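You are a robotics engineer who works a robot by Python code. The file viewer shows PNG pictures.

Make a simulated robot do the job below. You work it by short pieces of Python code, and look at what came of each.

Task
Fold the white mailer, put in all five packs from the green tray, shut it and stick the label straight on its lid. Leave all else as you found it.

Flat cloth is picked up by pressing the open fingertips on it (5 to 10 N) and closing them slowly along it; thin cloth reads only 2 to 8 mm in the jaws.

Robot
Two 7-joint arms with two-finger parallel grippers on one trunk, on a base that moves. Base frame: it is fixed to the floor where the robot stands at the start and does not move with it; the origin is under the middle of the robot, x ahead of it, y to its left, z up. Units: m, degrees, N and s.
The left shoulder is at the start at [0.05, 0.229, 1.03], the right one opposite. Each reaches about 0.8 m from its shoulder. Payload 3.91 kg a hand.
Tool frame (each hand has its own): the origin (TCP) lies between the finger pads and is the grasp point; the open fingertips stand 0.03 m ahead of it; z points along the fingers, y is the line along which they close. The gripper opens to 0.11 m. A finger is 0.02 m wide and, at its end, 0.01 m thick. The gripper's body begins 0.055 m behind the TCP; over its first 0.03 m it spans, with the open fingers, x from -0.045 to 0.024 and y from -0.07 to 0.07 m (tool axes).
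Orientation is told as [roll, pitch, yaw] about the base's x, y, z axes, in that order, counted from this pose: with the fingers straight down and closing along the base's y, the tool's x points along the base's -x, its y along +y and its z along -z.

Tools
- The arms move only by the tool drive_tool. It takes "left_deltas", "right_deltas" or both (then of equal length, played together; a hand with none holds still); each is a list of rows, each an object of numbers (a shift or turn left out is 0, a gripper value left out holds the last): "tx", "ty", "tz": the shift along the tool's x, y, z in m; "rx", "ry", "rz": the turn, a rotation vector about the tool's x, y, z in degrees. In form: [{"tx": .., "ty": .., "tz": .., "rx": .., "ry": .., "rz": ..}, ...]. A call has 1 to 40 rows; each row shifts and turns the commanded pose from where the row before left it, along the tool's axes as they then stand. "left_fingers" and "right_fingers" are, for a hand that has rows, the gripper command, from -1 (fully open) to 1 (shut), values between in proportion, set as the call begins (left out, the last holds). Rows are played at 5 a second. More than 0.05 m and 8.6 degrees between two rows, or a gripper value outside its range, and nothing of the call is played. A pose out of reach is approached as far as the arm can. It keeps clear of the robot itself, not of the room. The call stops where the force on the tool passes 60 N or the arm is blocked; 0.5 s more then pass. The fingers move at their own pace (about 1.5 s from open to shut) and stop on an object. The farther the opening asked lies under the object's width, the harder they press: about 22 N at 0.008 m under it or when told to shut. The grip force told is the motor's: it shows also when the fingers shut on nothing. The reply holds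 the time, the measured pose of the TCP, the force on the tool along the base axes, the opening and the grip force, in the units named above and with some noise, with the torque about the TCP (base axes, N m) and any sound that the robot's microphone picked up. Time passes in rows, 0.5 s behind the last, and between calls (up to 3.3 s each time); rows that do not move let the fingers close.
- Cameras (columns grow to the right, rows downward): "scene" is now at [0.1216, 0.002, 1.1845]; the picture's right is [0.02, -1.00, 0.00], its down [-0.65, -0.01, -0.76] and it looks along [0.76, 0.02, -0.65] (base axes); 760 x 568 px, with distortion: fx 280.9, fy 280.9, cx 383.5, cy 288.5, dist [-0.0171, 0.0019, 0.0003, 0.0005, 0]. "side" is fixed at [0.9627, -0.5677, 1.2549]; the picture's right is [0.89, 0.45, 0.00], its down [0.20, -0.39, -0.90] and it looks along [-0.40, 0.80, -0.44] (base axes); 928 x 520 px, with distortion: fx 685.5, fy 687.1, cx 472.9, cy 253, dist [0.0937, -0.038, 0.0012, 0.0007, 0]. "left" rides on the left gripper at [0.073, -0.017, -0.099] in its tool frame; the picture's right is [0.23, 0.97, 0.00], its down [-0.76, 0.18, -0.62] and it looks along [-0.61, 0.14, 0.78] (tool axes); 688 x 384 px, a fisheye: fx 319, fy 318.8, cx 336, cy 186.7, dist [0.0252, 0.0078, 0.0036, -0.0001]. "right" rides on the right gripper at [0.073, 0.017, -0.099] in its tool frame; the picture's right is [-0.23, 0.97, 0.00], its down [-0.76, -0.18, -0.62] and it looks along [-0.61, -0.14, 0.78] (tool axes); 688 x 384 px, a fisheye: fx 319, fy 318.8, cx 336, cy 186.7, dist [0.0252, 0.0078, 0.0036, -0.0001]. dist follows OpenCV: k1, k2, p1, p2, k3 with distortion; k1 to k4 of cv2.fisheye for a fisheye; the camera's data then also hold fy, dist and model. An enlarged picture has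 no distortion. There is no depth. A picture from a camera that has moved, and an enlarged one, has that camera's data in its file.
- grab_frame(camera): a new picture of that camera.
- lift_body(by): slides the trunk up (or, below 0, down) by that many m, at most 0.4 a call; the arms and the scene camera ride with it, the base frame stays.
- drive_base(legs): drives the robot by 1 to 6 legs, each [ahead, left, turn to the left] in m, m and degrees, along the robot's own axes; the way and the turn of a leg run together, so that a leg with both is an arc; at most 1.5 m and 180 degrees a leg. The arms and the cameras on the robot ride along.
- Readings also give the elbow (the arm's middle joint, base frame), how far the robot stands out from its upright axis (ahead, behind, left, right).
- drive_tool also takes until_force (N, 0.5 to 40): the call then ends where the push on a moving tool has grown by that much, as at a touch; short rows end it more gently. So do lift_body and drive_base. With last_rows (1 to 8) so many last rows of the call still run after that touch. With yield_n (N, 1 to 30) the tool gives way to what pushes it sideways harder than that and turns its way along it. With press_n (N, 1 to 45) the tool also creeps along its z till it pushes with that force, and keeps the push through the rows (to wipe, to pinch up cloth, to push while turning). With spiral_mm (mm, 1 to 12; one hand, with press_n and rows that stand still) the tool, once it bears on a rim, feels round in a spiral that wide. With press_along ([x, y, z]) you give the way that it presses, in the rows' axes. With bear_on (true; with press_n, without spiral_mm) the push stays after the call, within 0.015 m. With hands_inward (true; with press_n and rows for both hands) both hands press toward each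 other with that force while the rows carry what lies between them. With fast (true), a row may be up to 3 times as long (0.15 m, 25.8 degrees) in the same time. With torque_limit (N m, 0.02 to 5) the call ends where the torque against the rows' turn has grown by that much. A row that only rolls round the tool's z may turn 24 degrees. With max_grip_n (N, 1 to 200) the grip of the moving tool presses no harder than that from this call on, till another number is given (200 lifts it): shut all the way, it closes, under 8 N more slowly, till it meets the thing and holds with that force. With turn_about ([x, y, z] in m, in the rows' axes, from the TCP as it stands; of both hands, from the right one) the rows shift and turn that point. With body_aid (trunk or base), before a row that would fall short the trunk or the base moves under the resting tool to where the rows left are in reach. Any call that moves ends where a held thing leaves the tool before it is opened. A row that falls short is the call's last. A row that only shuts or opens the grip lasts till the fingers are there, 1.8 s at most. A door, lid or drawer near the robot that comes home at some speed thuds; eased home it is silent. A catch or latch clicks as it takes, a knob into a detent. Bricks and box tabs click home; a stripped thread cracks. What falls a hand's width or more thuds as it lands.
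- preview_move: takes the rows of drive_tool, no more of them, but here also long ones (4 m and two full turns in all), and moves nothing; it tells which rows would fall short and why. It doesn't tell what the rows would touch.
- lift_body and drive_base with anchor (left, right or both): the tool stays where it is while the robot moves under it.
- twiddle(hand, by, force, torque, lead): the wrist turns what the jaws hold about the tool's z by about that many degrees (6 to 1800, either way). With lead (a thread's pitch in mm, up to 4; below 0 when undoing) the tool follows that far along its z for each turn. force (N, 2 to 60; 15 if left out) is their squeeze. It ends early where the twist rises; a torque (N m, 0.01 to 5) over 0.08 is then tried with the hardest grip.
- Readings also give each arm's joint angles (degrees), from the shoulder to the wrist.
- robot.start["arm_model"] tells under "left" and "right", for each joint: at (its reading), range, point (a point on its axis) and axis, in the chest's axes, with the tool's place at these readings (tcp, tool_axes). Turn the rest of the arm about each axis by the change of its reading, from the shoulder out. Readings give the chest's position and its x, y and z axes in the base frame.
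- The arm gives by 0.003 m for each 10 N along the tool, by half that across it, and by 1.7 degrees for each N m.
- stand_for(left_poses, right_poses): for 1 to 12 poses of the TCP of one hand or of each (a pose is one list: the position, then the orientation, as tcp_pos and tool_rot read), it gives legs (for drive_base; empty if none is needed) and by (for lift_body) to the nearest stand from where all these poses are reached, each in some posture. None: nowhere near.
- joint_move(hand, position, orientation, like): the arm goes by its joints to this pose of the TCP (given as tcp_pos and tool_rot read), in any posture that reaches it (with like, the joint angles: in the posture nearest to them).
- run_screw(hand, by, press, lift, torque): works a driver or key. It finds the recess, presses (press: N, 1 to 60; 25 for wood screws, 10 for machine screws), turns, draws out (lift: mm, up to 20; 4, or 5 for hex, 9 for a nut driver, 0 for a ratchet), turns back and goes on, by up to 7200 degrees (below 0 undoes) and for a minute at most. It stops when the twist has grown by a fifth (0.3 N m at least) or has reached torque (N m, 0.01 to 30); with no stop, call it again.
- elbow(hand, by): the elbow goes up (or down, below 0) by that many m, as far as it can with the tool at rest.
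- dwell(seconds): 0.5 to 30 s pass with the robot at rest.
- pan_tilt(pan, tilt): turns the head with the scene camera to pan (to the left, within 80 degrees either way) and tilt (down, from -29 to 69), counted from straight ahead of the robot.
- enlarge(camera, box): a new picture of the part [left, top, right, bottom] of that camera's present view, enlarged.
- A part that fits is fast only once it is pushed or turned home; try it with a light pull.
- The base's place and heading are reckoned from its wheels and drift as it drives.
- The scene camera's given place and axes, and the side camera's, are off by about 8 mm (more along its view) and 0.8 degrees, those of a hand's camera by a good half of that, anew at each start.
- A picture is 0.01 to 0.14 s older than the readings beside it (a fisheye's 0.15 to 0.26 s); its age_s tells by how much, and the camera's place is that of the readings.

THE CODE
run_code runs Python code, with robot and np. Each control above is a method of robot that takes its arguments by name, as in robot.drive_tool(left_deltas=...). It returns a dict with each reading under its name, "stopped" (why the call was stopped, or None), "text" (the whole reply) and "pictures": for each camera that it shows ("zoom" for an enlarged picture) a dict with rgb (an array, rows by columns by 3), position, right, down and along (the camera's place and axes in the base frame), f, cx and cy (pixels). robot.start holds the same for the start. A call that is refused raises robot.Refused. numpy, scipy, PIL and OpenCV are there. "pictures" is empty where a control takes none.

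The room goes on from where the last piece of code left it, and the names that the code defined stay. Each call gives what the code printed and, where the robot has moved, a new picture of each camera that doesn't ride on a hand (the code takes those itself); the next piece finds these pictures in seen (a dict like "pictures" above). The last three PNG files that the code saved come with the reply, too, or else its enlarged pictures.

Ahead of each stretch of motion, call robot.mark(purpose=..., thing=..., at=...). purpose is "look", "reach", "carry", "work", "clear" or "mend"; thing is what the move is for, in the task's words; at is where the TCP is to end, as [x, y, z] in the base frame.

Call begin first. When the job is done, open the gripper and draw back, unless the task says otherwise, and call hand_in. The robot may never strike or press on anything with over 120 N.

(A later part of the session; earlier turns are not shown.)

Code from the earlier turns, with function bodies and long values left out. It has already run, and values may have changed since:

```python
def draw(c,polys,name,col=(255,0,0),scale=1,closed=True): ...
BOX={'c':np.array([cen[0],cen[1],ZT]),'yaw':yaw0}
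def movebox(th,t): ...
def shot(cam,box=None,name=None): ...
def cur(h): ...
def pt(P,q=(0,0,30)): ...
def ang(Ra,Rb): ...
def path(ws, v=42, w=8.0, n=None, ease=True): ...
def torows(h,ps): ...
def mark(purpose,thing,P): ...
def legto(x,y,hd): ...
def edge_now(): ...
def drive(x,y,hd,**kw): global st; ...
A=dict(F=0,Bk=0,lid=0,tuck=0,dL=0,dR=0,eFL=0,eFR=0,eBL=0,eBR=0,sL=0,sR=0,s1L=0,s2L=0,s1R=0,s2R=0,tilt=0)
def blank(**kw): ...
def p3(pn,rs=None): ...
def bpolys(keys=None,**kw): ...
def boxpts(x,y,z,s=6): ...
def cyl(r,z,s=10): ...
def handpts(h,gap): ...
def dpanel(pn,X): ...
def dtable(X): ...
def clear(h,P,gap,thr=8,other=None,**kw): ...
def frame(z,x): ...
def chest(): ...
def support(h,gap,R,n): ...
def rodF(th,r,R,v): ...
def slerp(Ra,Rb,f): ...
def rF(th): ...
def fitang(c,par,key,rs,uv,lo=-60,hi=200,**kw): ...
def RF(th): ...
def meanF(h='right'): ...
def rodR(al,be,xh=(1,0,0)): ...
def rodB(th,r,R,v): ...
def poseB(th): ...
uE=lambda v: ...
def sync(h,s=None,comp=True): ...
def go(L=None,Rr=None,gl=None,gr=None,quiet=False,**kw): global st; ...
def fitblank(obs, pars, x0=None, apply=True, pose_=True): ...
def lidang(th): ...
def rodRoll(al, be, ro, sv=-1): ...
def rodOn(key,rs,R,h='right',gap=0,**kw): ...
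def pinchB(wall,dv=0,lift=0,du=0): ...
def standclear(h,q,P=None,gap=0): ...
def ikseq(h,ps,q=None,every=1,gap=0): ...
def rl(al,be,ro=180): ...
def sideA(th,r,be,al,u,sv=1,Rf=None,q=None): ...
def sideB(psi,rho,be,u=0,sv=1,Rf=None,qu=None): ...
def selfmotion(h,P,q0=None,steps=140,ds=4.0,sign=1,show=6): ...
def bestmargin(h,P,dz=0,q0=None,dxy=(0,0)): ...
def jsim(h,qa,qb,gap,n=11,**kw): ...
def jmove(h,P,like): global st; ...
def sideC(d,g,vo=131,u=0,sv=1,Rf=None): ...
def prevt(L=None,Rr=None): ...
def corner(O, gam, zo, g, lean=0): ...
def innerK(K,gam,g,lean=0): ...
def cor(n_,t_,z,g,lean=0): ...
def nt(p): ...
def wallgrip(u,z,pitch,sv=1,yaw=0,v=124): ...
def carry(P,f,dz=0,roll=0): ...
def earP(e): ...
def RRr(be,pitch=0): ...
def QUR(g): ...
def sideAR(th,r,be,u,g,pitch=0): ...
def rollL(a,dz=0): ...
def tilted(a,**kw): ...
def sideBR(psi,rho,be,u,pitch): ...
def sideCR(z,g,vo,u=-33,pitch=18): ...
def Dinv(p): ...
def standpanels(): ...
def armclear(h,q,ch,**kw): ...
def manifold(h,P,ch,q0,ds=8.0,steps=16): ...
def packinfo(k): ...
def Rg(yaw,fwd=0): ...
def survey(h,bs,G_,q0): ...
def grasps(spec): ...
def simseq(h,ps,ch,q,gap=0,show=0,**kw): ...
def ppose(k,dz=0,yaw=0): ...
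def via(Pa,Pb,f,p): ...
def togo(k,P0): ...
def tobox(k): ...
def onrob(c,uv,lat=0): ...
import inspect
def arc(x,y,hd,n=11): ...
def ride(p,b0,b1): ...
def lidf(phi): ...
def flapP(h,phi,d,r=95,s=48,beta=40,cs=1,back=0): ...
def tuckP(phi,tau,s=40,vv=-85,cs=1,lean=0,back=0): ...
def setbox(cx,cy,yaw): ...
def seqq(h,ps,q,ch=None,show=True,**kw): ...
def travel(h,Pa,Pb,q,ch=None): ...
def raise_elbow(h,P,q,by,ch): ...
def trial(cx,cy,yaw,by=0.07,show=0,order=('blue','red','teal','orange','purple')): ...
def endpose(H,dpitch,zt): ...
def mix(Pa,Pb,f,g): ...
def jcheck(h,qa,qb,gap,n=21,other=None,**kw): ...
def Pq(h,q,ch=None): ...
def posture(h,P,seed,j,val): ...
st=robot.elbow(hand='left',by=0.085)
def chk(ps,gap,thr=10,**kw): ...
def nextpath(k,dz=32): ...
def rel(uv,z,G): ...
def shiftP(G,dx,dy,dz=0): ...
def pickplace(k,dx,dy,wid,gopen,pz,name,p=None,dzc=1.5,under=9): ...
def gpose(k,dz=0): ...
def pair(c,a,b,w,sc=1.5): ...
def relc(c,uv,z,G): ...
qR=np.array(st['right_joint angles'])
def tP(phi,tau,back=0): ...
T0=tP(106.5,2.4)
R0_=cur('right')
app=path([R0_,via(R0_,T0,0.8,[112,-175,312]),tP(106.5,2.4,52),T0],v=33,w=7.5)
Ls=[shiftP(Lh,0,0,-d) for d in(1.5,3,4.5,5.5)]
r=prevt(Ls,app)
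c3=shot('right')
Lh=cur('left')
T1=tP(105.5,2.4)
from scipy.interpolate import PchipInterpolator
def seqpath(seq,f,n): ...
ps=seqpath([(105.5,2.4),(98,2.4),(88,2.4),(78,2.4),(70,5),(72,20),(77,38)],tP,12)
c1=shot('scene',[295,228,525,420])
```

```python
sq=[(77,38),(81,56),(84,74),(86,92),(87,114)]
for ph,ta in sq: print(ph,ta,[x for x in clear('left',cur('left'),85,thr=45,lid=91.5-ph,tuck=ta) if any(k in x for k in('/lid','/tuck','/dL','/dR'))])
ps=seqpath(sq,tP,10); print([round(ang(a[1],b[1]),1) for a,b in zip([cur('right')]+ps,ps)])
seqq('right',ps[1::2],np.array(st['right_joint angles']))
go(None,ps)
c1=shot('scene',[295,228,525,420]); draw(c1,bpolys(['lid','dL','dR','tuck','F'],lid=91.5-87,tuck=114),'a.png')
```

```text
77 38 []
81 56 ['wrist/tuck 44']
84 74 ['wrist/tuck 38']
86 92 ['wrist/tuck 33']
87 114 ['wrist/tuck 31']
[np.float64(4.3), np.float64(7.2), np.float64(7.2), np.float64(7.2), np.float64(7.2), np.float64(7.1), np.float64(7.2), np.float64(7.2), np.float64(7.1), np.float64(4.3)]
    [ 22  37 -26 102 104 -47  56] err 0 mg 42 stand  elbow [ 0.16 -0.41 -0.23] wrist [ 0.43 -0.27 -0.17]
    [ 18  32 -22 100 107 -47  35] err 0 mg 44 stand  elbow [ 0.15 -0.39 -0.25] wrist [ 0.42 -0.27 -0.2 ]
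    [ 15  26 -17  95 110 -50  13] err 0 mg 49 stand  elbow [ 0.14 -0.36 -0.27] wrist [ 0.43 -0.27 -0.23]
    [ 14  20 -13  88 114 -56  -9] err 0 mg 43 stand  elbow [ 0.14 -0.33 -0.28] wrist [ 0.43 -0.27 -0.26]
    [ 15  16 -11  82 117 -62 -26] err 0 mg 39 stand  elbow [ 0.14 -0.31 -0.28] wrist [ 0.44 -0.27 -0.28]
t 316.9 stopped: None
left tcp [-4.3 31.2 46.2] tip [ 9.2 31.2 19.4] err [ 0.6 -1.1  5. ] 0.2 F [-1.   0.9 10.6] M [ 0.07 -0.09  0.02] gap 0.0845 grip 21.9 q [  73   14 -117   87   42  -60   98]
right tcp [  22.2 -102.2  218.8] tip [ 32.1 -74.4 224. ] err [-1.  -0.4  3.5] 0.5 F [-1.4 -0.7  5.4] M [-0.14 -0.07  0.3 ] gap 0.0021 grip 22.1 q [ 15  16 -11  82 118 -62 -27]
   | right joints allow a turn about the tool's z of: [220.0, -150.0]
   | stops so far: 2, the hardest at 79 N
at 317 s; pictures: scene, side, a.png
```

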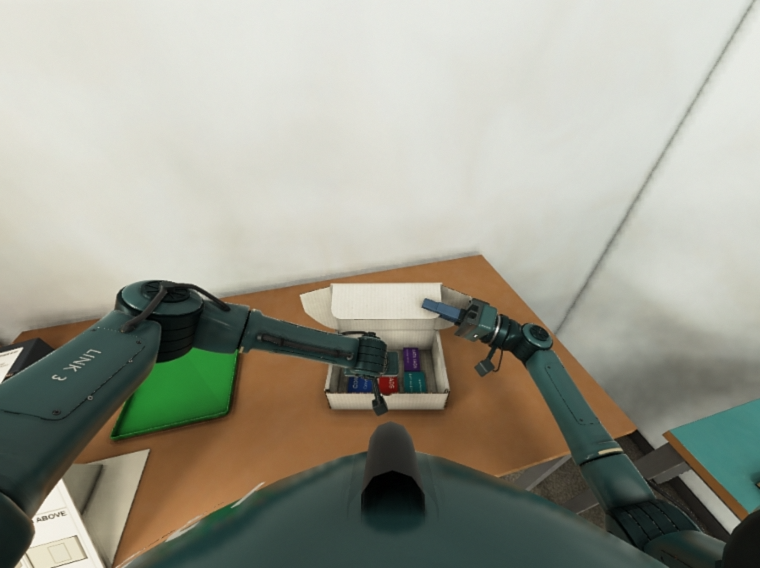

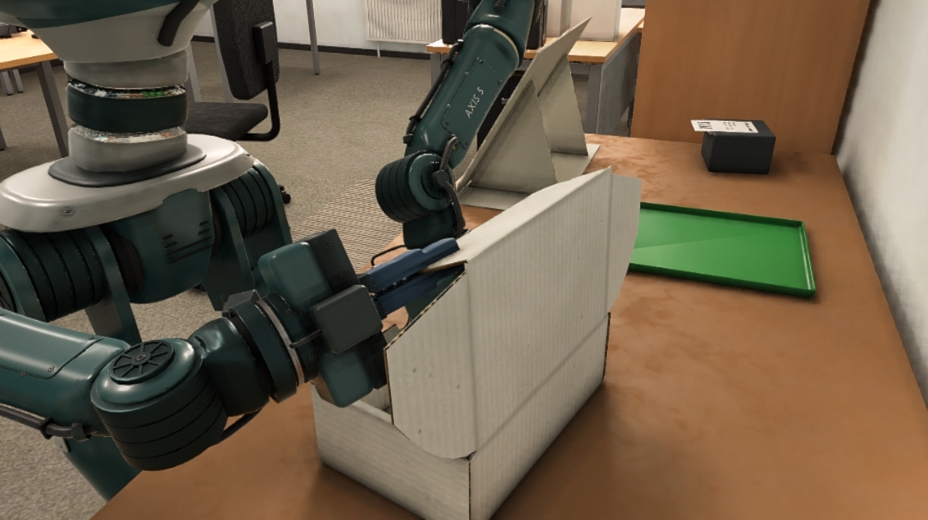

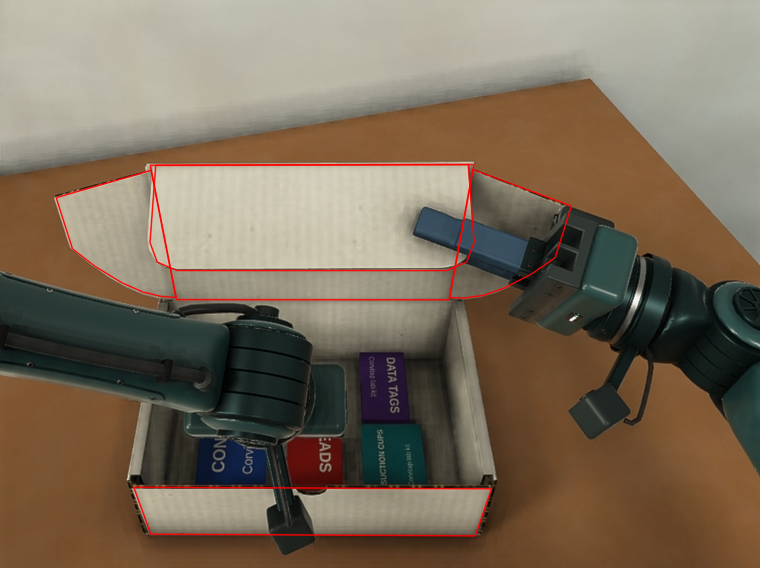

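```python
P=cur('right'); er,n=lidf(87); t_=np.radians(114); nout=np.sin(t_)*er-np.cos(t_)*n; print(np.round(nout,2))
ax=P[1][:,2]
ps=[P,(P[0]+12*nout-8*ax,P[1]),(P[0]+20*nout-30*ax,P[1]),(P[0]+24*nout-58*ax,P[1]),(P[0]+25*nout-72*ax,P[1])]
for Q in ps: print(np.round(pt(Q)),clear('right',Q,50,thr=12,lid=91.5-82,tuck=62))
mark('clear','tuck flap of the mailer',ps[-1]); go(None,ps,None,50)
c1=shot('scene',[280,228,500,400],'a.png'); c2=shot('side',[330,110,690,470],'b.png')
```

```text
[-0.45  0.    0.89]
[ 33. -74. 220.] ['f-/lid 9', 'f+/tuck 0', 'body/dR 4']
[ 25. -81. 230.] ['f+/tuck 0', 'body/dR 12']
[  14. -102.  233.] ['f+/tuck 0']
[   3. -128.  232.] []
[  -2. -141.  230.] []
t 319.4 stopped: None
left tcp [-4.  31.2 46.2] tip [ 9.5 31.1 19.4] err [ 0.8 -1.2  5. ] 0.4 F [-0.9 -0.8 11.3] M [ 0.1  -0.18  0.  ] gap 0.0845 grip 21.4 q [  73   14 -117   87   42  -60   98]
right tcp [ -11.9 -168.8  226.2] tip [  -2.  -141.   231.3] err [ 0.2 -0.3  0.9] 0.2 F [-0.4 -0.7 -0.3] M [-0.02 -0.   -0.01] gap 0.0498 grip 0.1 q [  8  23  -4  88 122 -66 -24]
   | right joints allow a turn about the tool's z of: [220.0, -150.0]
   | stops so far: 2, the hardest at 79 N
at 319 s; pictures: scene, side, a.png, b.png
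```

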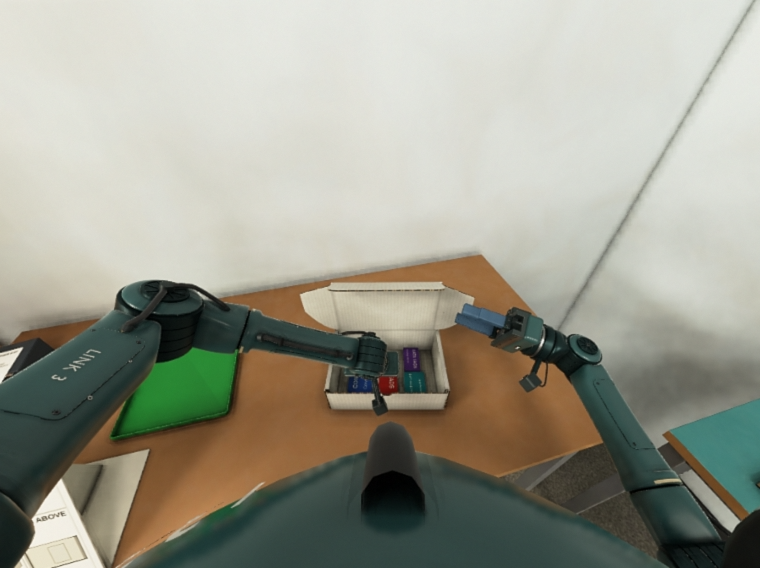

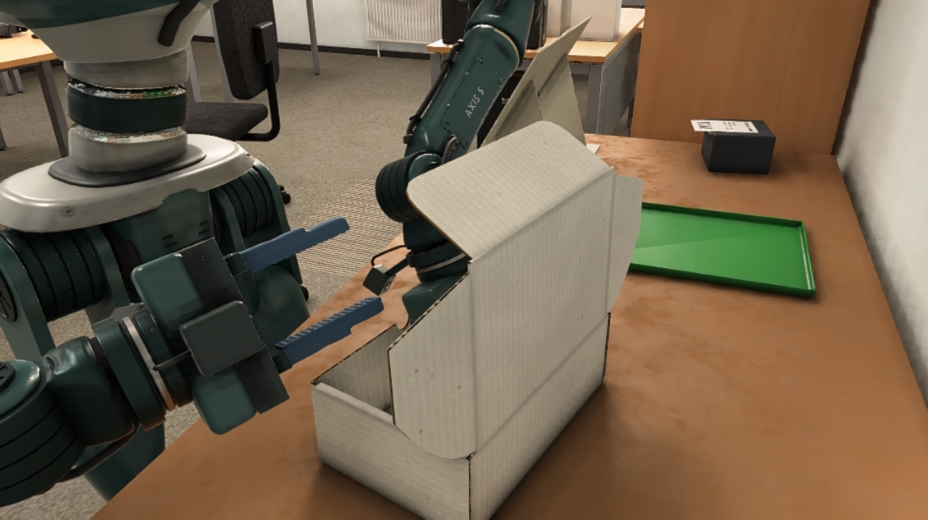

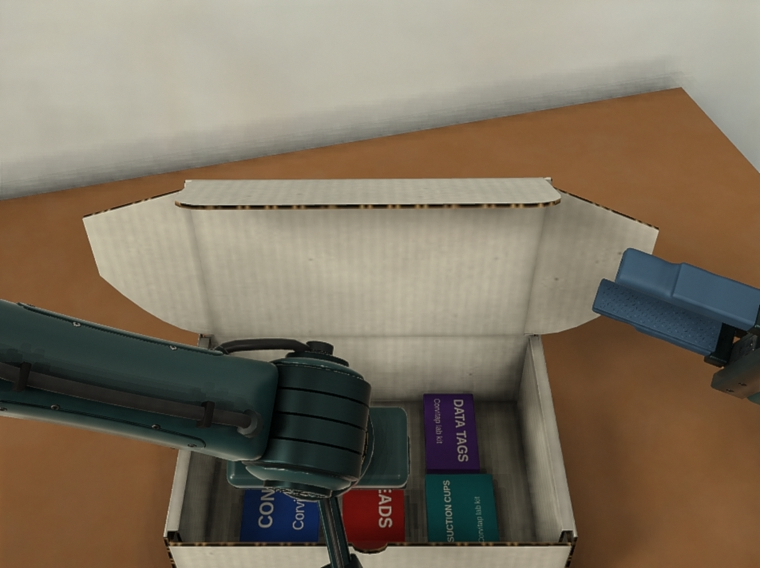

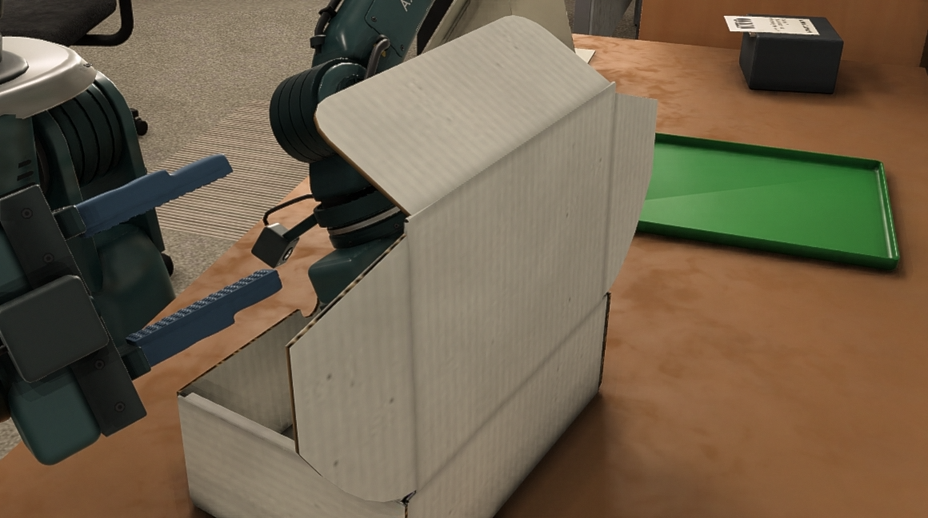

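```python
obs=[(c1,'dL',(128,74),(83,218)),(c1,'dL',(70,74),(100,275)),(c1,'dR',(128,74),(658,230)),(c1,'tuck',(78,92),(195,206)),(c1,'tuck',(78,-92),(541,205)),(c1,'lid',(158,116),(186,182)),(c1,'lid',(158,-116),(550,180)),
(c1,'F',(82.5,124.5),(170,544)),(c1,'F',(82.5,-124.5),(572,545)),
(c2,'dR',(128,74),(289,346)),(c2,'dR',(70,74),(297,453)),(c2,'dL',(128,74),(656,99)),(c2,'lid',(158,-116),(408,219)),(c2,'lid',(158,116),(613,84)),(c2,'tuck',(72,-106),(316,118)),(c2,'tuck',(78,-92),(324,99))]
A['lid']=4; A['tuck']=60
fitblank(obs,['lid','tuck','dL','dR'],pose_=True); print(BOX)
draw(c1,bpolys(['lid','dL','dR','tuck','F']),'a.png'); draw(c2,bpolys(['lid','dL','dR','tuck','Bk','sR']),'b.png')
```

```text
[0.6 1.  0.6] {'lid': 3.4, 'tuck': 57.5, 'dL': -0.4, 'dR': 10.9} res mm [-0.8 -1.8 -0.2 -0.9 -1.6 -3.   4.2 -0.6 -5.8 -1.8  0.1 -0.2 -2.1 -1.2 -0.1  1.1 -1.4 -1.2 -2.3 -0.4 -1.1  0.2 -1.6 -1.2 -1.5  2.8 -0.7  1.1 -2.6 -0.4 -1.9
  0.9]
{'c': array([ 0.72  , -0.0796,  0.7998]), 'yaw': np.float64(-7.120134342655946)}
at 319 s; pictures: a.png, b.png
```

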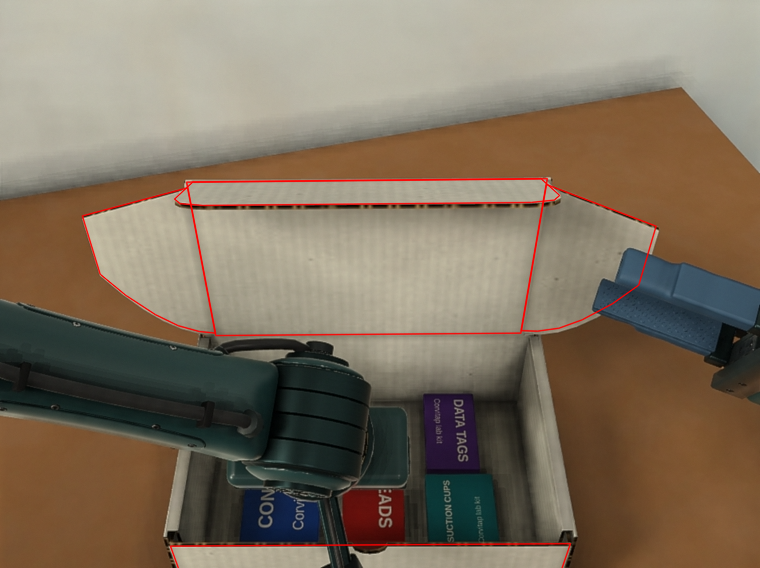

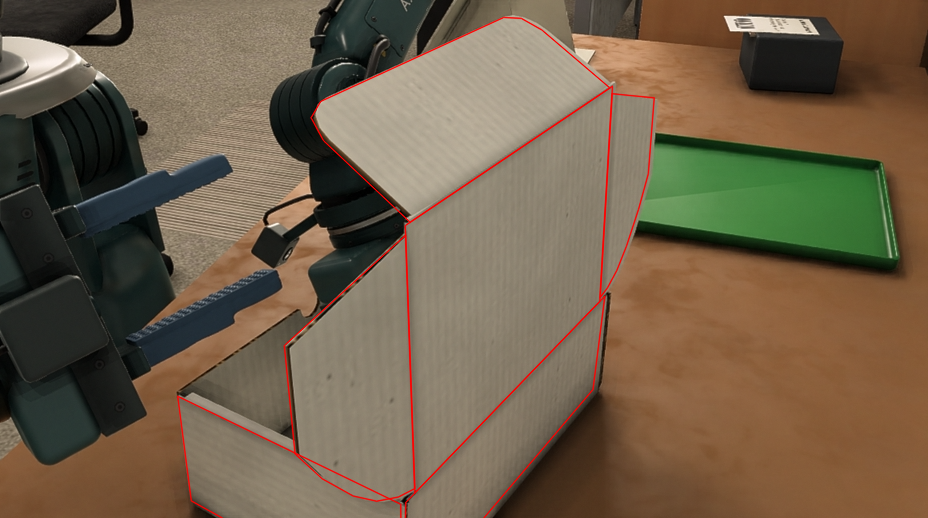

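```python
BOX['yaw']=-7.5; A['tuck']=58
def mind(h,P,gap,skip=(),**kw):
    bl=blank(**kw); best=(1e9,'')
    for nm,X in handpts(h,gap).items():
        X=X@P[1].T+P[0]
        for k,pn in bl.items():
            if (nm[0]=='f' and k in skip) or k[0]=='e': continue
            d=dpanel(pn,X).min()
            if d<best[0]: best=(round(d,1),nm+'/'+k)
        d=dtable(X).min()
        if d<best[0]: best=(round(d,1),nm+'/table')
    return best
for r_,s_,b_ in((95,45,45),(100,45,45),(100,48,46),(105,48,48),(95,50,42),(90,45,42),(100,52,44),(108,52,48),(90,50,40)):
    out=[]
    for ph in(78,50,46):
        kw=dict(lid=91.5-ph,dL=95,dR=95); P=flapP('left',ph,95,r_,s_,b_,cs=-1); out.append(mind('left',P,3,skip=('dL',),**kw))
    print(r_,s_,b_,out)
```

```text
95 45 45 [(np.float64(11.3), 'body/tuck'), (np.float64(11.0), 'body/tuck'), (np.float64(11.0), 'body/tuck')]
100 45 45 [(np.float64(8.0), 'body/tuck'), (np.float64(7.8), 'body/tuck'), (np.float64(7.7), 'body/tuck')]
100 48 46 [(np.float64(12.5), 'body/tuck'), (np.float64(12.2), 'body/tuck'), (np.float64(12.2), 'body/tuck')]
105 48 48 [(np.float64(14.9), 'body/tuck'), (np.float64(14.8), 'body/tuck'), (np.float64(14.7), 'body/tuck')]
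95 50 42 [(np.float64(10.2), 'body/tuck'), (np.float64(9.9), 'body/tuck'), (np.float64(9.9), 'body/tuck')]
90 45 42 [(np.float64(9.9), 'body/tuck'), (np.float64(9.6), 'body/tuck'), (np.float64(9.5), 'body/tuck')]
100 52 44 [(np.float64(12.8), 'body/tuck'), (np.float64(12.6), 'body/tuck'), (np.float64(12.6), 'body/tuck')]
108 52 48 [(np.float64(19.0), 'body/tuck'), (np.float64(18.9), 'body/tuck'), (np.float64(18.0), 'cam/table')]
90 50 40 [(np.float64(10.3), 'body/tuck'), (np.float64(10.0), 'body/tuck'), (np.float64(10.0), 'body/tuck')]
at 319 s; pictures: none, as the robot has not moved
```

```python
def fP(h,phi,d,du=0,back=0):
    P=flapP(h,phi,d,102,50,45,cs=-1,back=back); return (P[0]+[du,0,0],P[1])
def fseq(d0): return [(88,d0,0),(86,20+d0*0.6,0),(84,40+d0*0.3,4),(82,60,12),(80,80,22),(78,95,32),(68,95,42),(57,95,48),(46,95,50)]
Lh=cur('left'); ax=Lh[1][:,2]; GL=fP('left',88,0); GR=fP('right',88,11); R0_=cur('right')
Lup=(Lh[0]-ax*95+[0,0,6],Lh[1]); print(np.round(pt(Lup)))
aL=path([Lh,(Lh[0]-ax*60+[0,0,6],Lh[1]),via(Lh,GL,0.06,[-36,50,112]),via(Lh,GL,0.5,[-30,190,175]),via(Lh,GL,0.88,[35,222,228]),fP('left',88,0,back=55),GL],v=40,w=8.2)
aR=path([R0_,via(R0_,GR,0.5,[5,-195,240]),via(R0_,GR,0.88,[40,-222,240]),fP('right',88,11,back=55),GR],v=40,w=8.2,n=len(aL))
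print(len(aL),ang(Lh[1],GL[1]),ang(R0_[1],GR[1]))
qL=np.array(st['left_joint angles']); qR=np.array(st['right_joint angles'])
oL=seqq('left',aL,qL); oR=seqq('right',aR,qR,show=False); print(np.round(oR[-1]))
print([mind('left',P,90 if i<5 else 60) for i,P in enumerate(aL)]); print([mind('right',P,45) for P in aR])
print('fold'); seqq('left',[fP('left',*x) for x in fseq(0)]+[fP('left',46,95,50,45)],oL[-1]); seqq('right',[fP('right',*x) for x in fseq(11)]+[fP('right',46,95,50,45)],oR[-1])
```

```text
[-34.  31. 105.]
16 91.53711095044125 86.56206094702543
    [  75   15 -116   92   42  -62   99] err 0 mg 31 stand 176 elbow [ 0.34  0.29 -0.09] wrist [ 0.38  0.03 -0.24]
    [  79   17 -115  100   44  -67  101] err 0 mg 32 stand 179 elbow [ 0.34  0.3  -0.07] wrist [ 0.37  0.03 -0.2 ]
    [  83   22 -115  109   44  -68  100] err 0 mg 32 stand 174 elbow [ 0.34  0.33 -0.05] wrist [ 0.35  0.05 -0.17]
    [  86   29 -116  116   43  -63   93] err 0 mg 28 stand 163 elbow [ 0.33  0.37 -0.03] wrist [ 0.35  0.09 -0.15]
    [  90   39 -119  120   42  -55   83] err 0 mg 24 stand 154 elbow [ 0.3   0.41 -0.01] wrist [ 0.35  0.14 -0.14]
    [  95   48 -123  122   43  -45   70] err 0 mg 22 stand 150 elbow [0.27 0.45 0.01] wrist [ 0.35  0.19 -0.13]
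    [ 101   55 -130  122   50  -34   53] err 0 mg 17 stand 146 elbow [0.24 0.48 0.02] wrist [ 0.36  0.24 -0.13]
    [ 109   59 -138  120   66  -24   30] err 0 mg 9 stand 144 elbow [0.22 0.49 0.04] wrist [ 0.37  0.28 -0.12]
    [ 108   64 -134  116   90  -25   -3] err 0 mg 13 stand 134 elbow [0.2  0.5  0.03] wrist [ 0.38  0.31 -0.11]
    [ 103   67 -125  111  109  -31  -30] err 0 mg 22 stand 130 elbow [0.19 0.51 0.02] wrist [ 0.4   0.33 -0.1 ]
    [  99   66 -117  103  122  -39  -50] err 0 mg 30 stand 131 elbow [0.19 0.5  0.01] wrist [ 0.43  0.35 -0.09]
    [  95   62 -112   94  131  -48  -65] err 0 mg 33 stand 135 elbow [0.21 0.5  0.01] wrist [ 0.47  0.37 -0.08]
    [  91   56 -107   81  138  -56  -78] err 0 mg 26 stand 137 elbow [ 0.24  0.48 -0.  ] wrist [ 0.51  0.37 -0.08]
    [  88   47 -104   67  142  -64  -88] err 0 mg 22 stand 138 elbow [ 0.27  0.44 -0.01] wrist [ 0.55  0.36 -0.09]
    [  85   44 -104   67  141  -60  -88] err 0 mg 23 stand 130 elbow [ 0.29  0.43 -0.03] wrist [ 0.56  0.34 -0.11]
    [  84   42 -104   67  141  -58  -88] err 0 mg 23 stand 126 elbow [ 0.29  0.42 -0.03] wrist [ 0.56  0.32 -0.13]
[ 40.  33. -27.  80.  82. -81. -61.]
[(np.float64(26.5), 'f+/inL'), (np.float64(26.8), 'f+/inL'), (np.float64(25.2), 'f+/inL'), (np.float64(32.7), 'f+/stL'), (np.float64(48.5), 'f+/stL'), (np.float64(62.0), 'f-/stL'), (np.float64(71.7), 'f-/stL'), (np.float64(78.8), 'f+/dL'), (np.float64(74.2), 'f+/dL'), (np.float64(64.0), 'f+/dL'), (np.float64(52.1), 'f+/dL'), (np.float64(43.6), 'f+/dL'), (np.float64(35.6), 'f+/dL'), (np.float64(34.0), 'f+/dL'), (np.float64(27.5), 'f+/dL'), (np.float64(27.2), 'f+/dL')]
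[(np.float64(49.6), 'f-/dR'), (np.float64(45.7), 'f-/dR'), (np.float64(42.3), 'f-/dR'), (np.float64(38.9), 'f-/dR'), (np.float64(36.4), 'f-/dR'), (np.float64(35.4), 'f-/dR'), (np.float64(35.9), 'f-/dR'), (np.float64(37.3), 'f-/dR'), (np.float64(39.4), 'f-/dR'), (np.float64(42.4), 'f-/dR'), (np.float64(45.7), 'f-/dR'), (np.float64(47.1), 'f-/dR'), (np.float64(38.3), 'f-/dR'), (np.float64(23.5), 'f+/dR'), (np.float64(20.5), 'f+/dR'), (np.float64(20.1), 'f-/dR')]
fold
    [  84   42 -104   67  141  -58  -88] err 0 mg 23 stand 126 elbow [ 0.29  0.42 -0.03] wrist [ 0.56  0.32 -0.13]
    [  90   53 -115   91  133  -30  -65] err 0 mg 31 stand 127 elbow [ 0.25  0.46 -0.01] wrist [ 0.48  0.31 -0.13]
    [ 73  60 -95 108  66 -25   5] err 0 mg 36 stand 85 elbow [ 0.22  0.49 -0.05] wrist [ 0.41  0.28 -0.14]
    [ 54  55 -78 117  24 -44  49] err 0 mg 27 stand 54 elbow [ 0.21  0.47 -0.11] wrist [ 0.37  0.22 -0.15]
    [ 47  44 -75 119   5 -67  70] err 0 mg 25 stand 25 elbow [ 0.23  0.43 -0.16] wrist [ 0.34  0.15 -0.17]
    [ 45  33 -73 114  -4 -82  80] err 0 mg 30 stand 45 elbow [ 0.24  0.38 -0.19] wrist [ 0.34  0.1  -0.18]
    [ 40  34 -78 112 -20 -79  89] err 0 mg 32 stand 44 elbow [ 0.23  0.39 -0.2 ] wrist [ 0.32  0.1  -0.22]
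    [ 36  33 -83 106 -39 -77 100] err 0 mg 38 stand 48 elbow [ 0.21  0.38 -0.22] wrist [ 0.3   0.1  -0.28]
    [ 34  30 -88  96 -56 -78 112] err 0 mg 37 stand 59 elbow [ 0.2   0.37 -0.23] wrist [ 0.29  0.1  -0.34]
    [ 30  32 -90 102 -59 -84 110] err 0 mg 31 stand 56 elbow [ 0.19  0.37 -0.24] wrist [ 0.24  0.1  -0.34]
    [ 40  33 -27  80  82 -81 -61] err 0 mg 34 stand  elbow [ 0.23 -0.39 -0.19] wrist [ 0.52 -0.31 -0.13]
    [ 28  35 -23  97  71 -71 -41] err 0 mg 44 stand  elbow [ 0.19 -0.4  -0.22] wrist [ 0.46 -0.3  -0.13]
    [ 18  32 -19 110  50 -66 -20] err 0 mg 34 stand  elbow [ 0.15 -0.39 -0.25] wrist [ 0.4  -0.26 -0.14]
    [ 11  22 -18 117  26 -66  -3] err 0 mg 27 stand  elbow [ 0.12 -0.34 -0.28] wrist [ 0.37 -0.22 -0.15]
    [  6   7 -21 118  -4 -68  13] err 0 mg 26 stand  elbow [ 0.1  -0.26 -0.3 ] wrist [ 0.34 -0.15 -0.17]
    [  5  -3 -24 114 -26 -68  27] err 0 mg 20 stand  elbow [ 0.1  -0.2  -0.31] wrist [ 0.34 -0.1  -0.18]
    [ -1  -1 -25 112 -35 -52  36] err 0 mg 22 stand  elbow [ 0.06 -0.21 -0.31] wrist [ 0.32 -0.1  -0.22]
    [ -8  -3 -23 106 -55 -33  53] err 0 mg 20 stand  elbow [ 0.02 -0.21 -0.31] wrist [ 0.3  -0.1  -0.28]
    [ -5   8 -33  96 -88 -37  96] err 0 mg 31 stand  elbow [ 0.04 -0.26 -0.31] wrist [ 0.29 -0.1  -0.34]
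    [-12   9 -35 102 -91 -40  97] err 0 mg 32 stand  elbow [ 0.   -0.27 -0.3 ] wrist [ 0.24 -0.09 -0.34]
at 319 s; pictures: none, as the robot has not moved
```

```python
FL=[fP('left',*x) for x in fseq(0)[1:]]+[fP('left',46,95,50,45)]; FR=[fP('right',*x) for x in fseq(11)[1:]]+[fP('right',46,95,50,45)]
def torows_long(h,ps): return torows(h,ps)
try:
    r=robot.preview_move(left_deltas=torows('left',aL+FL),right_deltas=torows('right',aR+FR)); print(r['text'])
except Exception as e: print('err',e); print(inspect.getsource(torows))
```

```text
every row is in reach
at 319 s; pictures: scene, side
```

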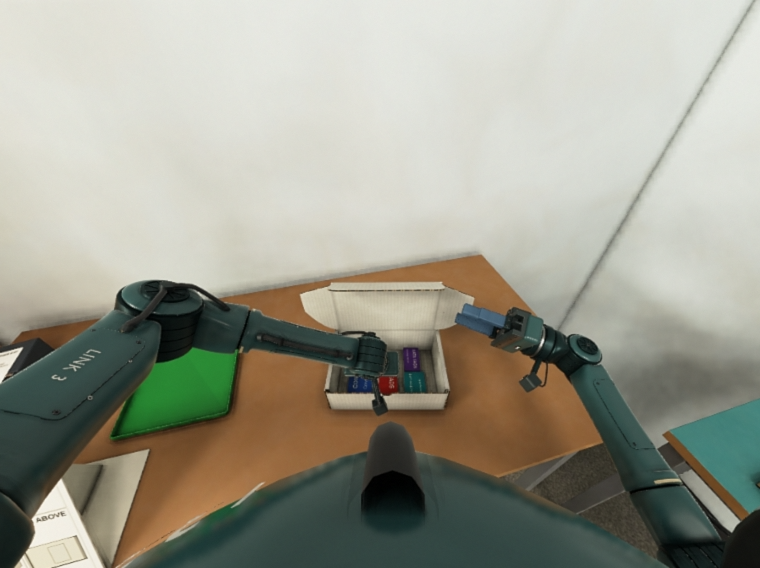

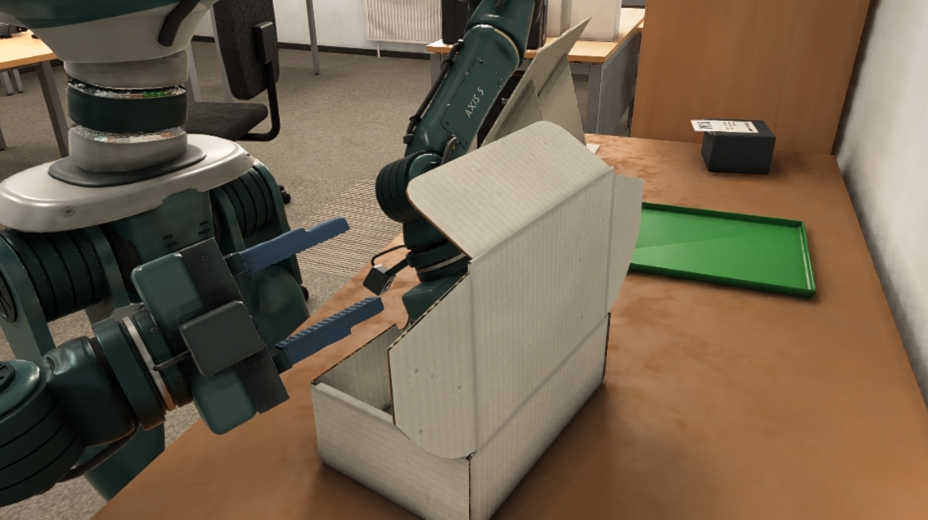

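```python
Lh=shiftP(cur('left'),0,0,4.5); ax=Lh[1][:,2]; GLp=fP('left',88,0,back=52); GRp=fP('right',88,11,back=52); R0_=cur('right')
aL=[Lh,Lh]+path([Lh,(Lh[0]-ax*60+[0,0,6],Lh[1]),via(Lh,GL,0.06,[-36,50,114]),via(Lh,GL,0.5,[-30,190,175]),via(Lh,GL,0.88,[35,220,226]),GLp],v=40,w=8.0)
aR=[R0_]*2+path([R0_,via(R0_,GR,0.5,[5,-195,240]),via(R0_,GR,0.88,[40,-218,236]),GRp],v=40,w=8.2,n=len(aL)-2)
print(len(aL)); print(min(mind('left',P,94) for P in aL[2:]),min(mind('right',P,50) for P in aR))
mark('reach','dust flaps of the mailer',GL); go(aL,aR,94,40)
cL=shot('left'); draw(cL,bpolys(['lid','dL','tuck','sL']),'a.png',scale=1.5); cR=shot('right'); draw(cR,bpolys(['lid','dR','tuck','sR']),'b.png',scale=1.5)
c1=shot('scene',[280,255,500,420]); draw(c1,bpolys(['lid','dL','dR','tuck','F']),'c.png')
```

```text
17
(np.float64(24.5), 'f+/inL') (np.float64(28.1), 'f-/dR')
t 323.2 stopped: None
left tcp [ 77.6 225.4 243.4] tip [ 78.3 204.1 222.3] err [0.7 1.4 0. ] 0.5 F [-0.1  0.5  0.3] M [ 0.   -0.02 -0.01] gap 0.0938 grip 0.0 q [  85   47 -100   66  139  -66  -87]
right tcp [  56.5 -222.5  243.2] tip [  61.4 -201.7  222.2] err [ 0.2 -0.5  0.5] 0.2 F [ 0.3 -0.8 -1.1] M [0.01 0.   0.01] gap 0.0402 grip 0.1 q [ 41  38 -24  82  86 -85 -60]
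   | left joints allow a turn about the tool's z of: [90.0, -270.0]
   | right joints allow a turn about the tool's z of: [230.0, -110.0]
   | stops so far: 2, the hardest at 79 N
at 323 s; pictures: scene, side, a.png, b.png, c.png
```

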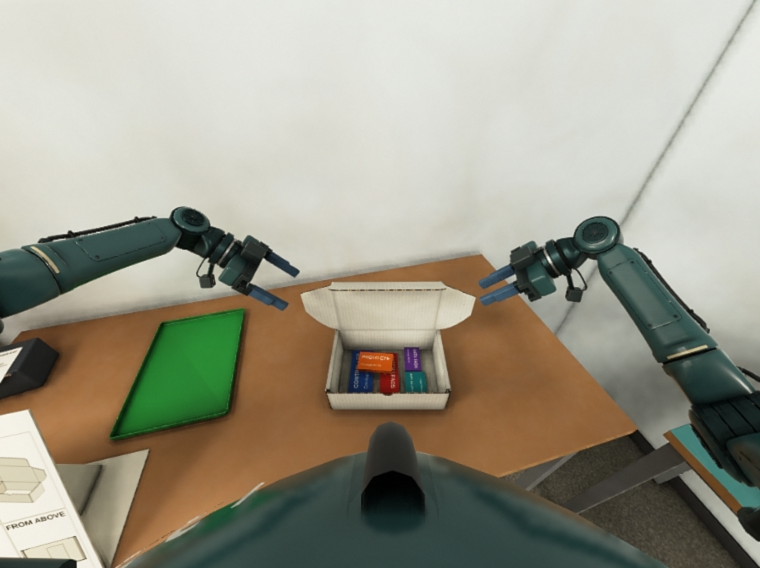

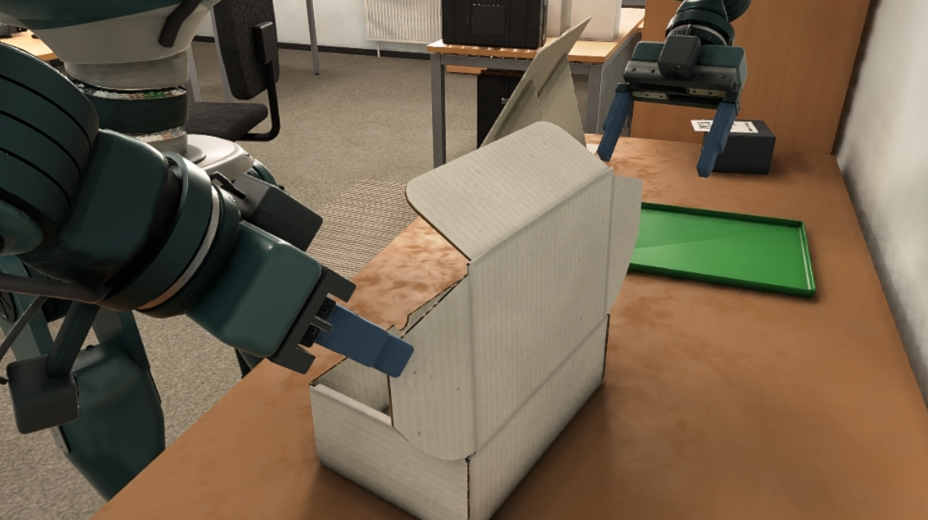

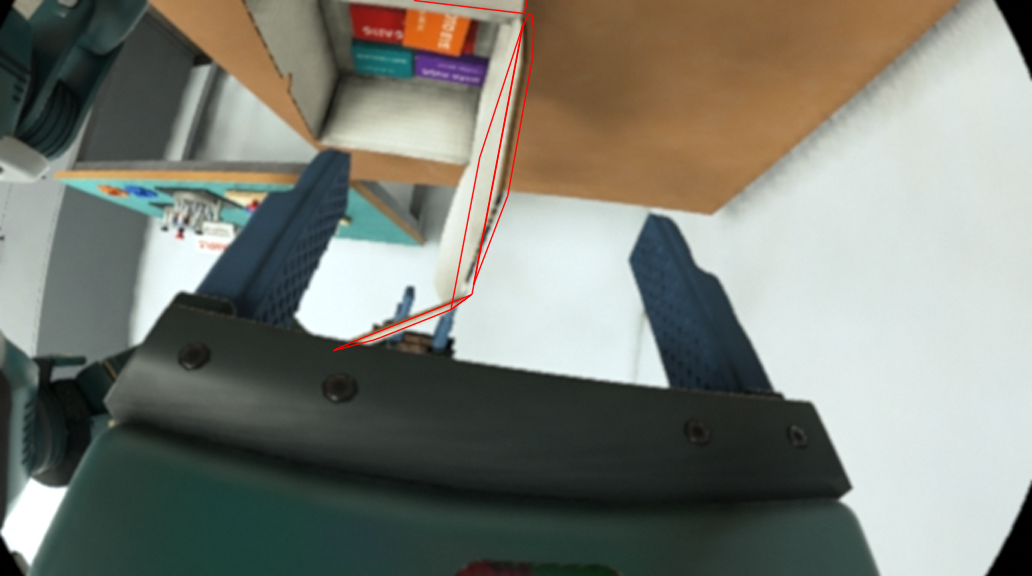

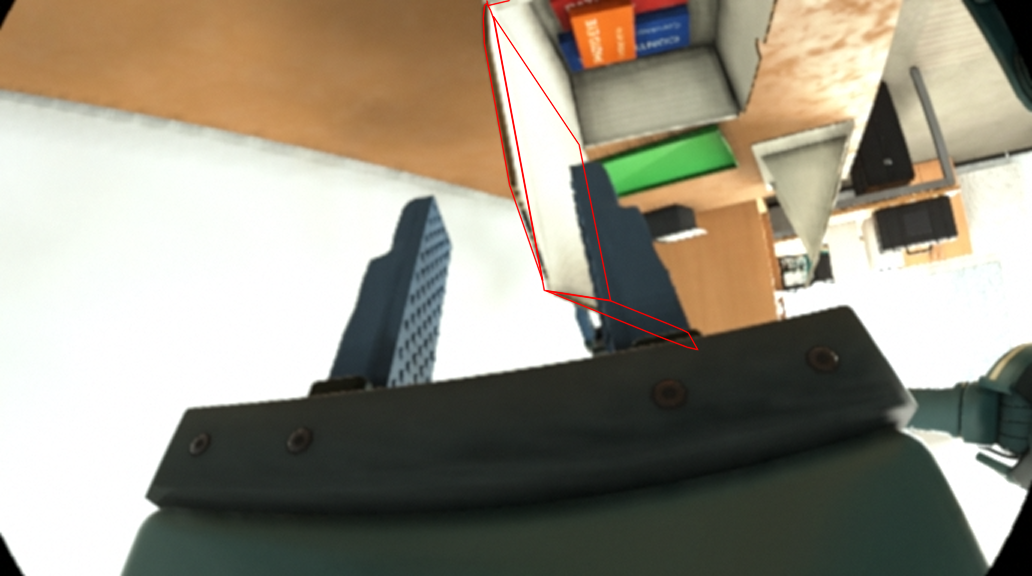

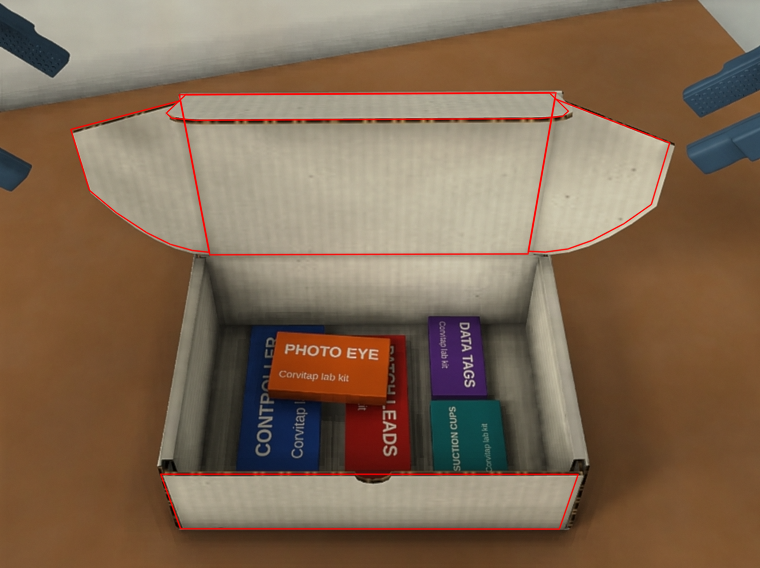

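```python
movebox(0,[-1.0,-1.5])
GL=fP('left',87.5,1); GR=fP('right',87.5,11)
go(path([cur('left'),GL],v=20,n=4),path([cur('right'),GR],v=20,n=4),26,26)
mark('work','dust flaps of the mailer',fP('left',46,95,50)); go([GL],[GR],0,0)
c1=shot('scene',[280,255,500,420]); draw(c1,bpolys(['lid','dL','dR','tuck','F']),'c.png')
```

```text
t 325.1 stopped: None
left tcp [ 75.  188.8 206.1] tip [ 76.3 167.5 184.9] err [-0.9  1.6 -0.4] 0.1 F [-0.3  0.4 -0.1] M [-0.02 -0.    0.02] gap 0.0262 grip 0.0 q [  82   44 -102   69  138  -57  -86]
right tcp [  63.7 -185.4  205. ] tip [  68.7 -164.5  184.1] err [ 0.2  0.5 -1. ] 0.2 F [ 0.7  1.  -0.7] M [ 0.   -0.02  0.02] gap 0.0264 grip 0.0 q [ 39  33 -27  81  82 -80 -61]
   | left joints allow a turn about the tool's z of: [90.0, -270.0]
   | right joints allow a turn about the tool's z of: [250.0, -110.0]
   | stops so far: 2, the hardest at 79 N
t 325.9 stopped: None
left tcp [ 74.9 188.8 206.1] tip [ 76.2 167.6 184.9] err [-1.   1.6 -0.4] 0.1 F [ 0.1 -0.2 -0.2] M [ 0.03 -0.01 -0.01] gap 0.0022 grip 22.1 q [  82   44 -102   69  138  -57  -86]
right tcp [  63.5 -185.3  205. ] tip [  68.5 -164.5  184.1] err [-0.   0.6 -1. ] 0.2 F [ 0.1  1.  -0.1] M [0.04 0.05 0.05] gap 0.0022 grip 22.5 q [ 39  33 -27  81  82 -80 -61]
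   | left_mean force: [0.11, -0.11, 0.07]
   | right_mean force: [-0.09, 0.14, -0.28]
   | left joints allow a turn about the tool's z of: [90.0, -270.0]
   | right joints allow a turn about the tool's z of: [250.0, -110.0]
   | stops so far: 2, the hardest at 79 N
at 326 s; pictures: scene, side, c.png
```

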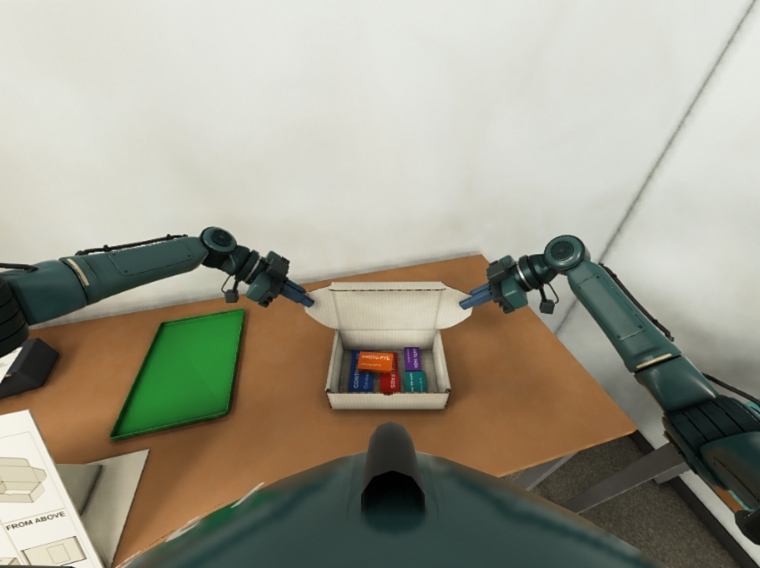

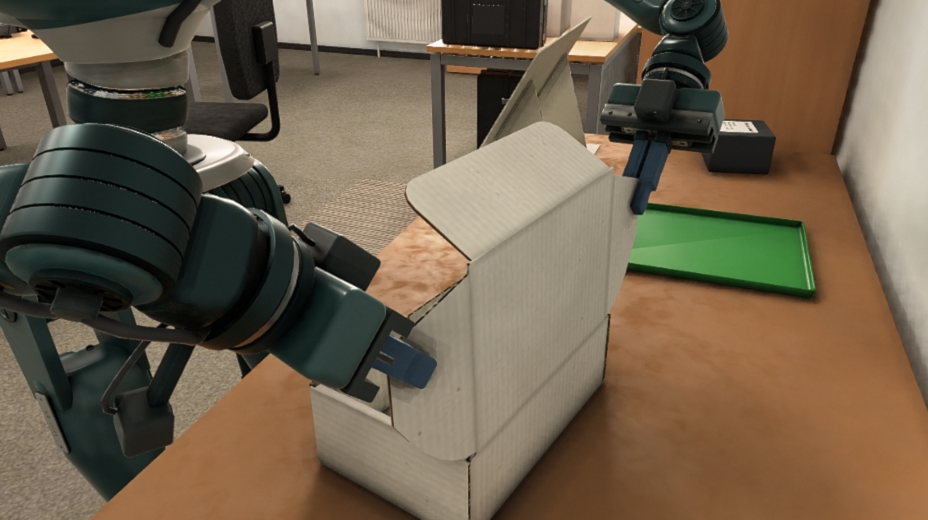

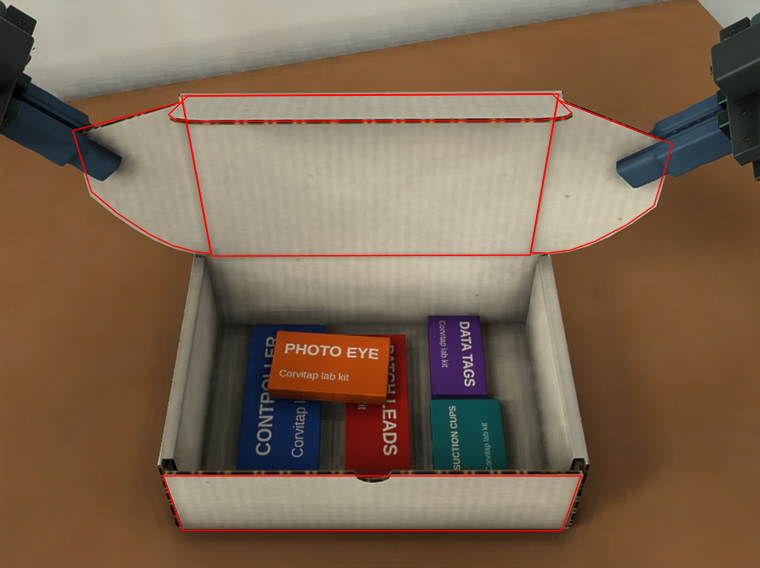

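```python
from scipy.interpolate import interp1d
def stage(f0,f1,n):
    # f: 0..1 over the flap fold
    wt=np.ones(n); wt[0]=0.6; wt[-1]=0.6; fs=f0+(f1-f0)*np.cumsum(wt)/wt.sum()
    ph=lambda f:87.5-8.5*f; du=lambda f:32*f**2
    return [fP('left',ph(f),1+94*f,du(f)) for f in fs],[fP('right',ph(f),11+84*f,du(f)) for f in fs],ph(f1),du(f1)
Ls,Rs,ph,du=stage(0,0.58,10); print(ph,du,max(ang(a[1],b[1]) for a,b in zip(Ls,Ls[1:])))
go(Ls,Rs); qL=np.array(st['left_joint angles']); print(armclear('left',qL,chest()),st['left_elbow'])
L2,R2,_,_=stage(0.58,1,7); L3=[fP('left',*x) for x in fseq(0)[6:]]
seqq('left',L2+L3,qL)
c1=shot('scene',[280,255,500,420],'c.png')
```

```text
82.57 10.7648 5.9502442612365805
t 329.5 stopped: None
left tcp [ 19.6 158.5 198.4] tip [ 39.5 146.3 179.6] err [0.4 2.2 0.3] 0.3 F [-1.1  1.2  1.2] M [ 0.08  0.07 -0.09] gap 0.0022 grip 22.0 q [ 36  52 -54 116  36 -46  24]
right tcp [  15.6 -154.   198.5] tip [  36.5 -143.3  179.9] err [-0.7 -2.1  0.8] 0.2 F [ 0.1 -2.4  1. ] M [ 0.04 -0.01  0.07] gap 0.0023 grip 22.8 q [ 14  29 -23 117  28 -64   3]
   | left joints allow a turn about the tool's z of: [280.0, -200.0]
   | right joints allow a turn about the tool's z of: [90.0, -280.0]
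   | stops so far: 2, the hardest at 79 N
(42, 138, 252) [0.4764, 0.4166, 1.1101]
    [ 34  50 -53 117  29 -50  30] err 0 mg 27 stand 42 elbow [ 0.18  0.45 -0.17] wrist [ 0.37  0.22 -0.15]
    [ 31  46 -51 118  20 -56  38] err 0 mg 26 stand 40 elbow [ 0.18  0.44 -0.19] wrist [ 0.36  0.2  -0.16]
    [ 29  41 -51 119  12 -62  44] err 0 mg 25 stand 40 elbow [ 0.18  0.42 -0.21] wrist [ 0.35  0.18 -0.16]
    [ 28  37 -50 118   5 -67  50] err 0 mg 26 stand 44 elbow [ 0.18  0.4  -0.22] wrist [ 0.35  0.16 -0.16]
    [ 27  32 -51 117  -2 -73  54] err 0 mg 27 stand 54 elbow [ 0.18  0.38 -0.24] wrist [ 0.35  0.14 -0.17]
    [ 27  27 -51 115  -8 -78  58] err 0 mg 29 stand 69 elbow [ 0.19  0.36 -0.25] wrist [ 0.35  0.11 -0.17]
    [ 27  24 -51 114 -11 -80  61] err 0 mg 30 stand 80 elbow [ 0.19  0.34 -0.25] wrist [ 0.35  0.1  -0.17]
    [ 21  26 -56 112 -28 -71  71] err 0 mg 32 stand 78 elbow [ 0.16  0.35 -0.26] wrist [ 0.32  0.1  -0.22]
    [ 17  27 -60 106 -48 -64  86] err 0 mg 38 stand 82 elbow [ 0.14  0.35 -0.27] wrist [ 0.3   0.1  -0.28]
    [ 16  26 -65  96 -68 -64 104] err 0 mg 48 stand 87 elbow [ 0.14  0.35 -0.27] wrist [ 0.29  0.1  -0.34]
at 329 s; pictures: scene, side, c.png
```

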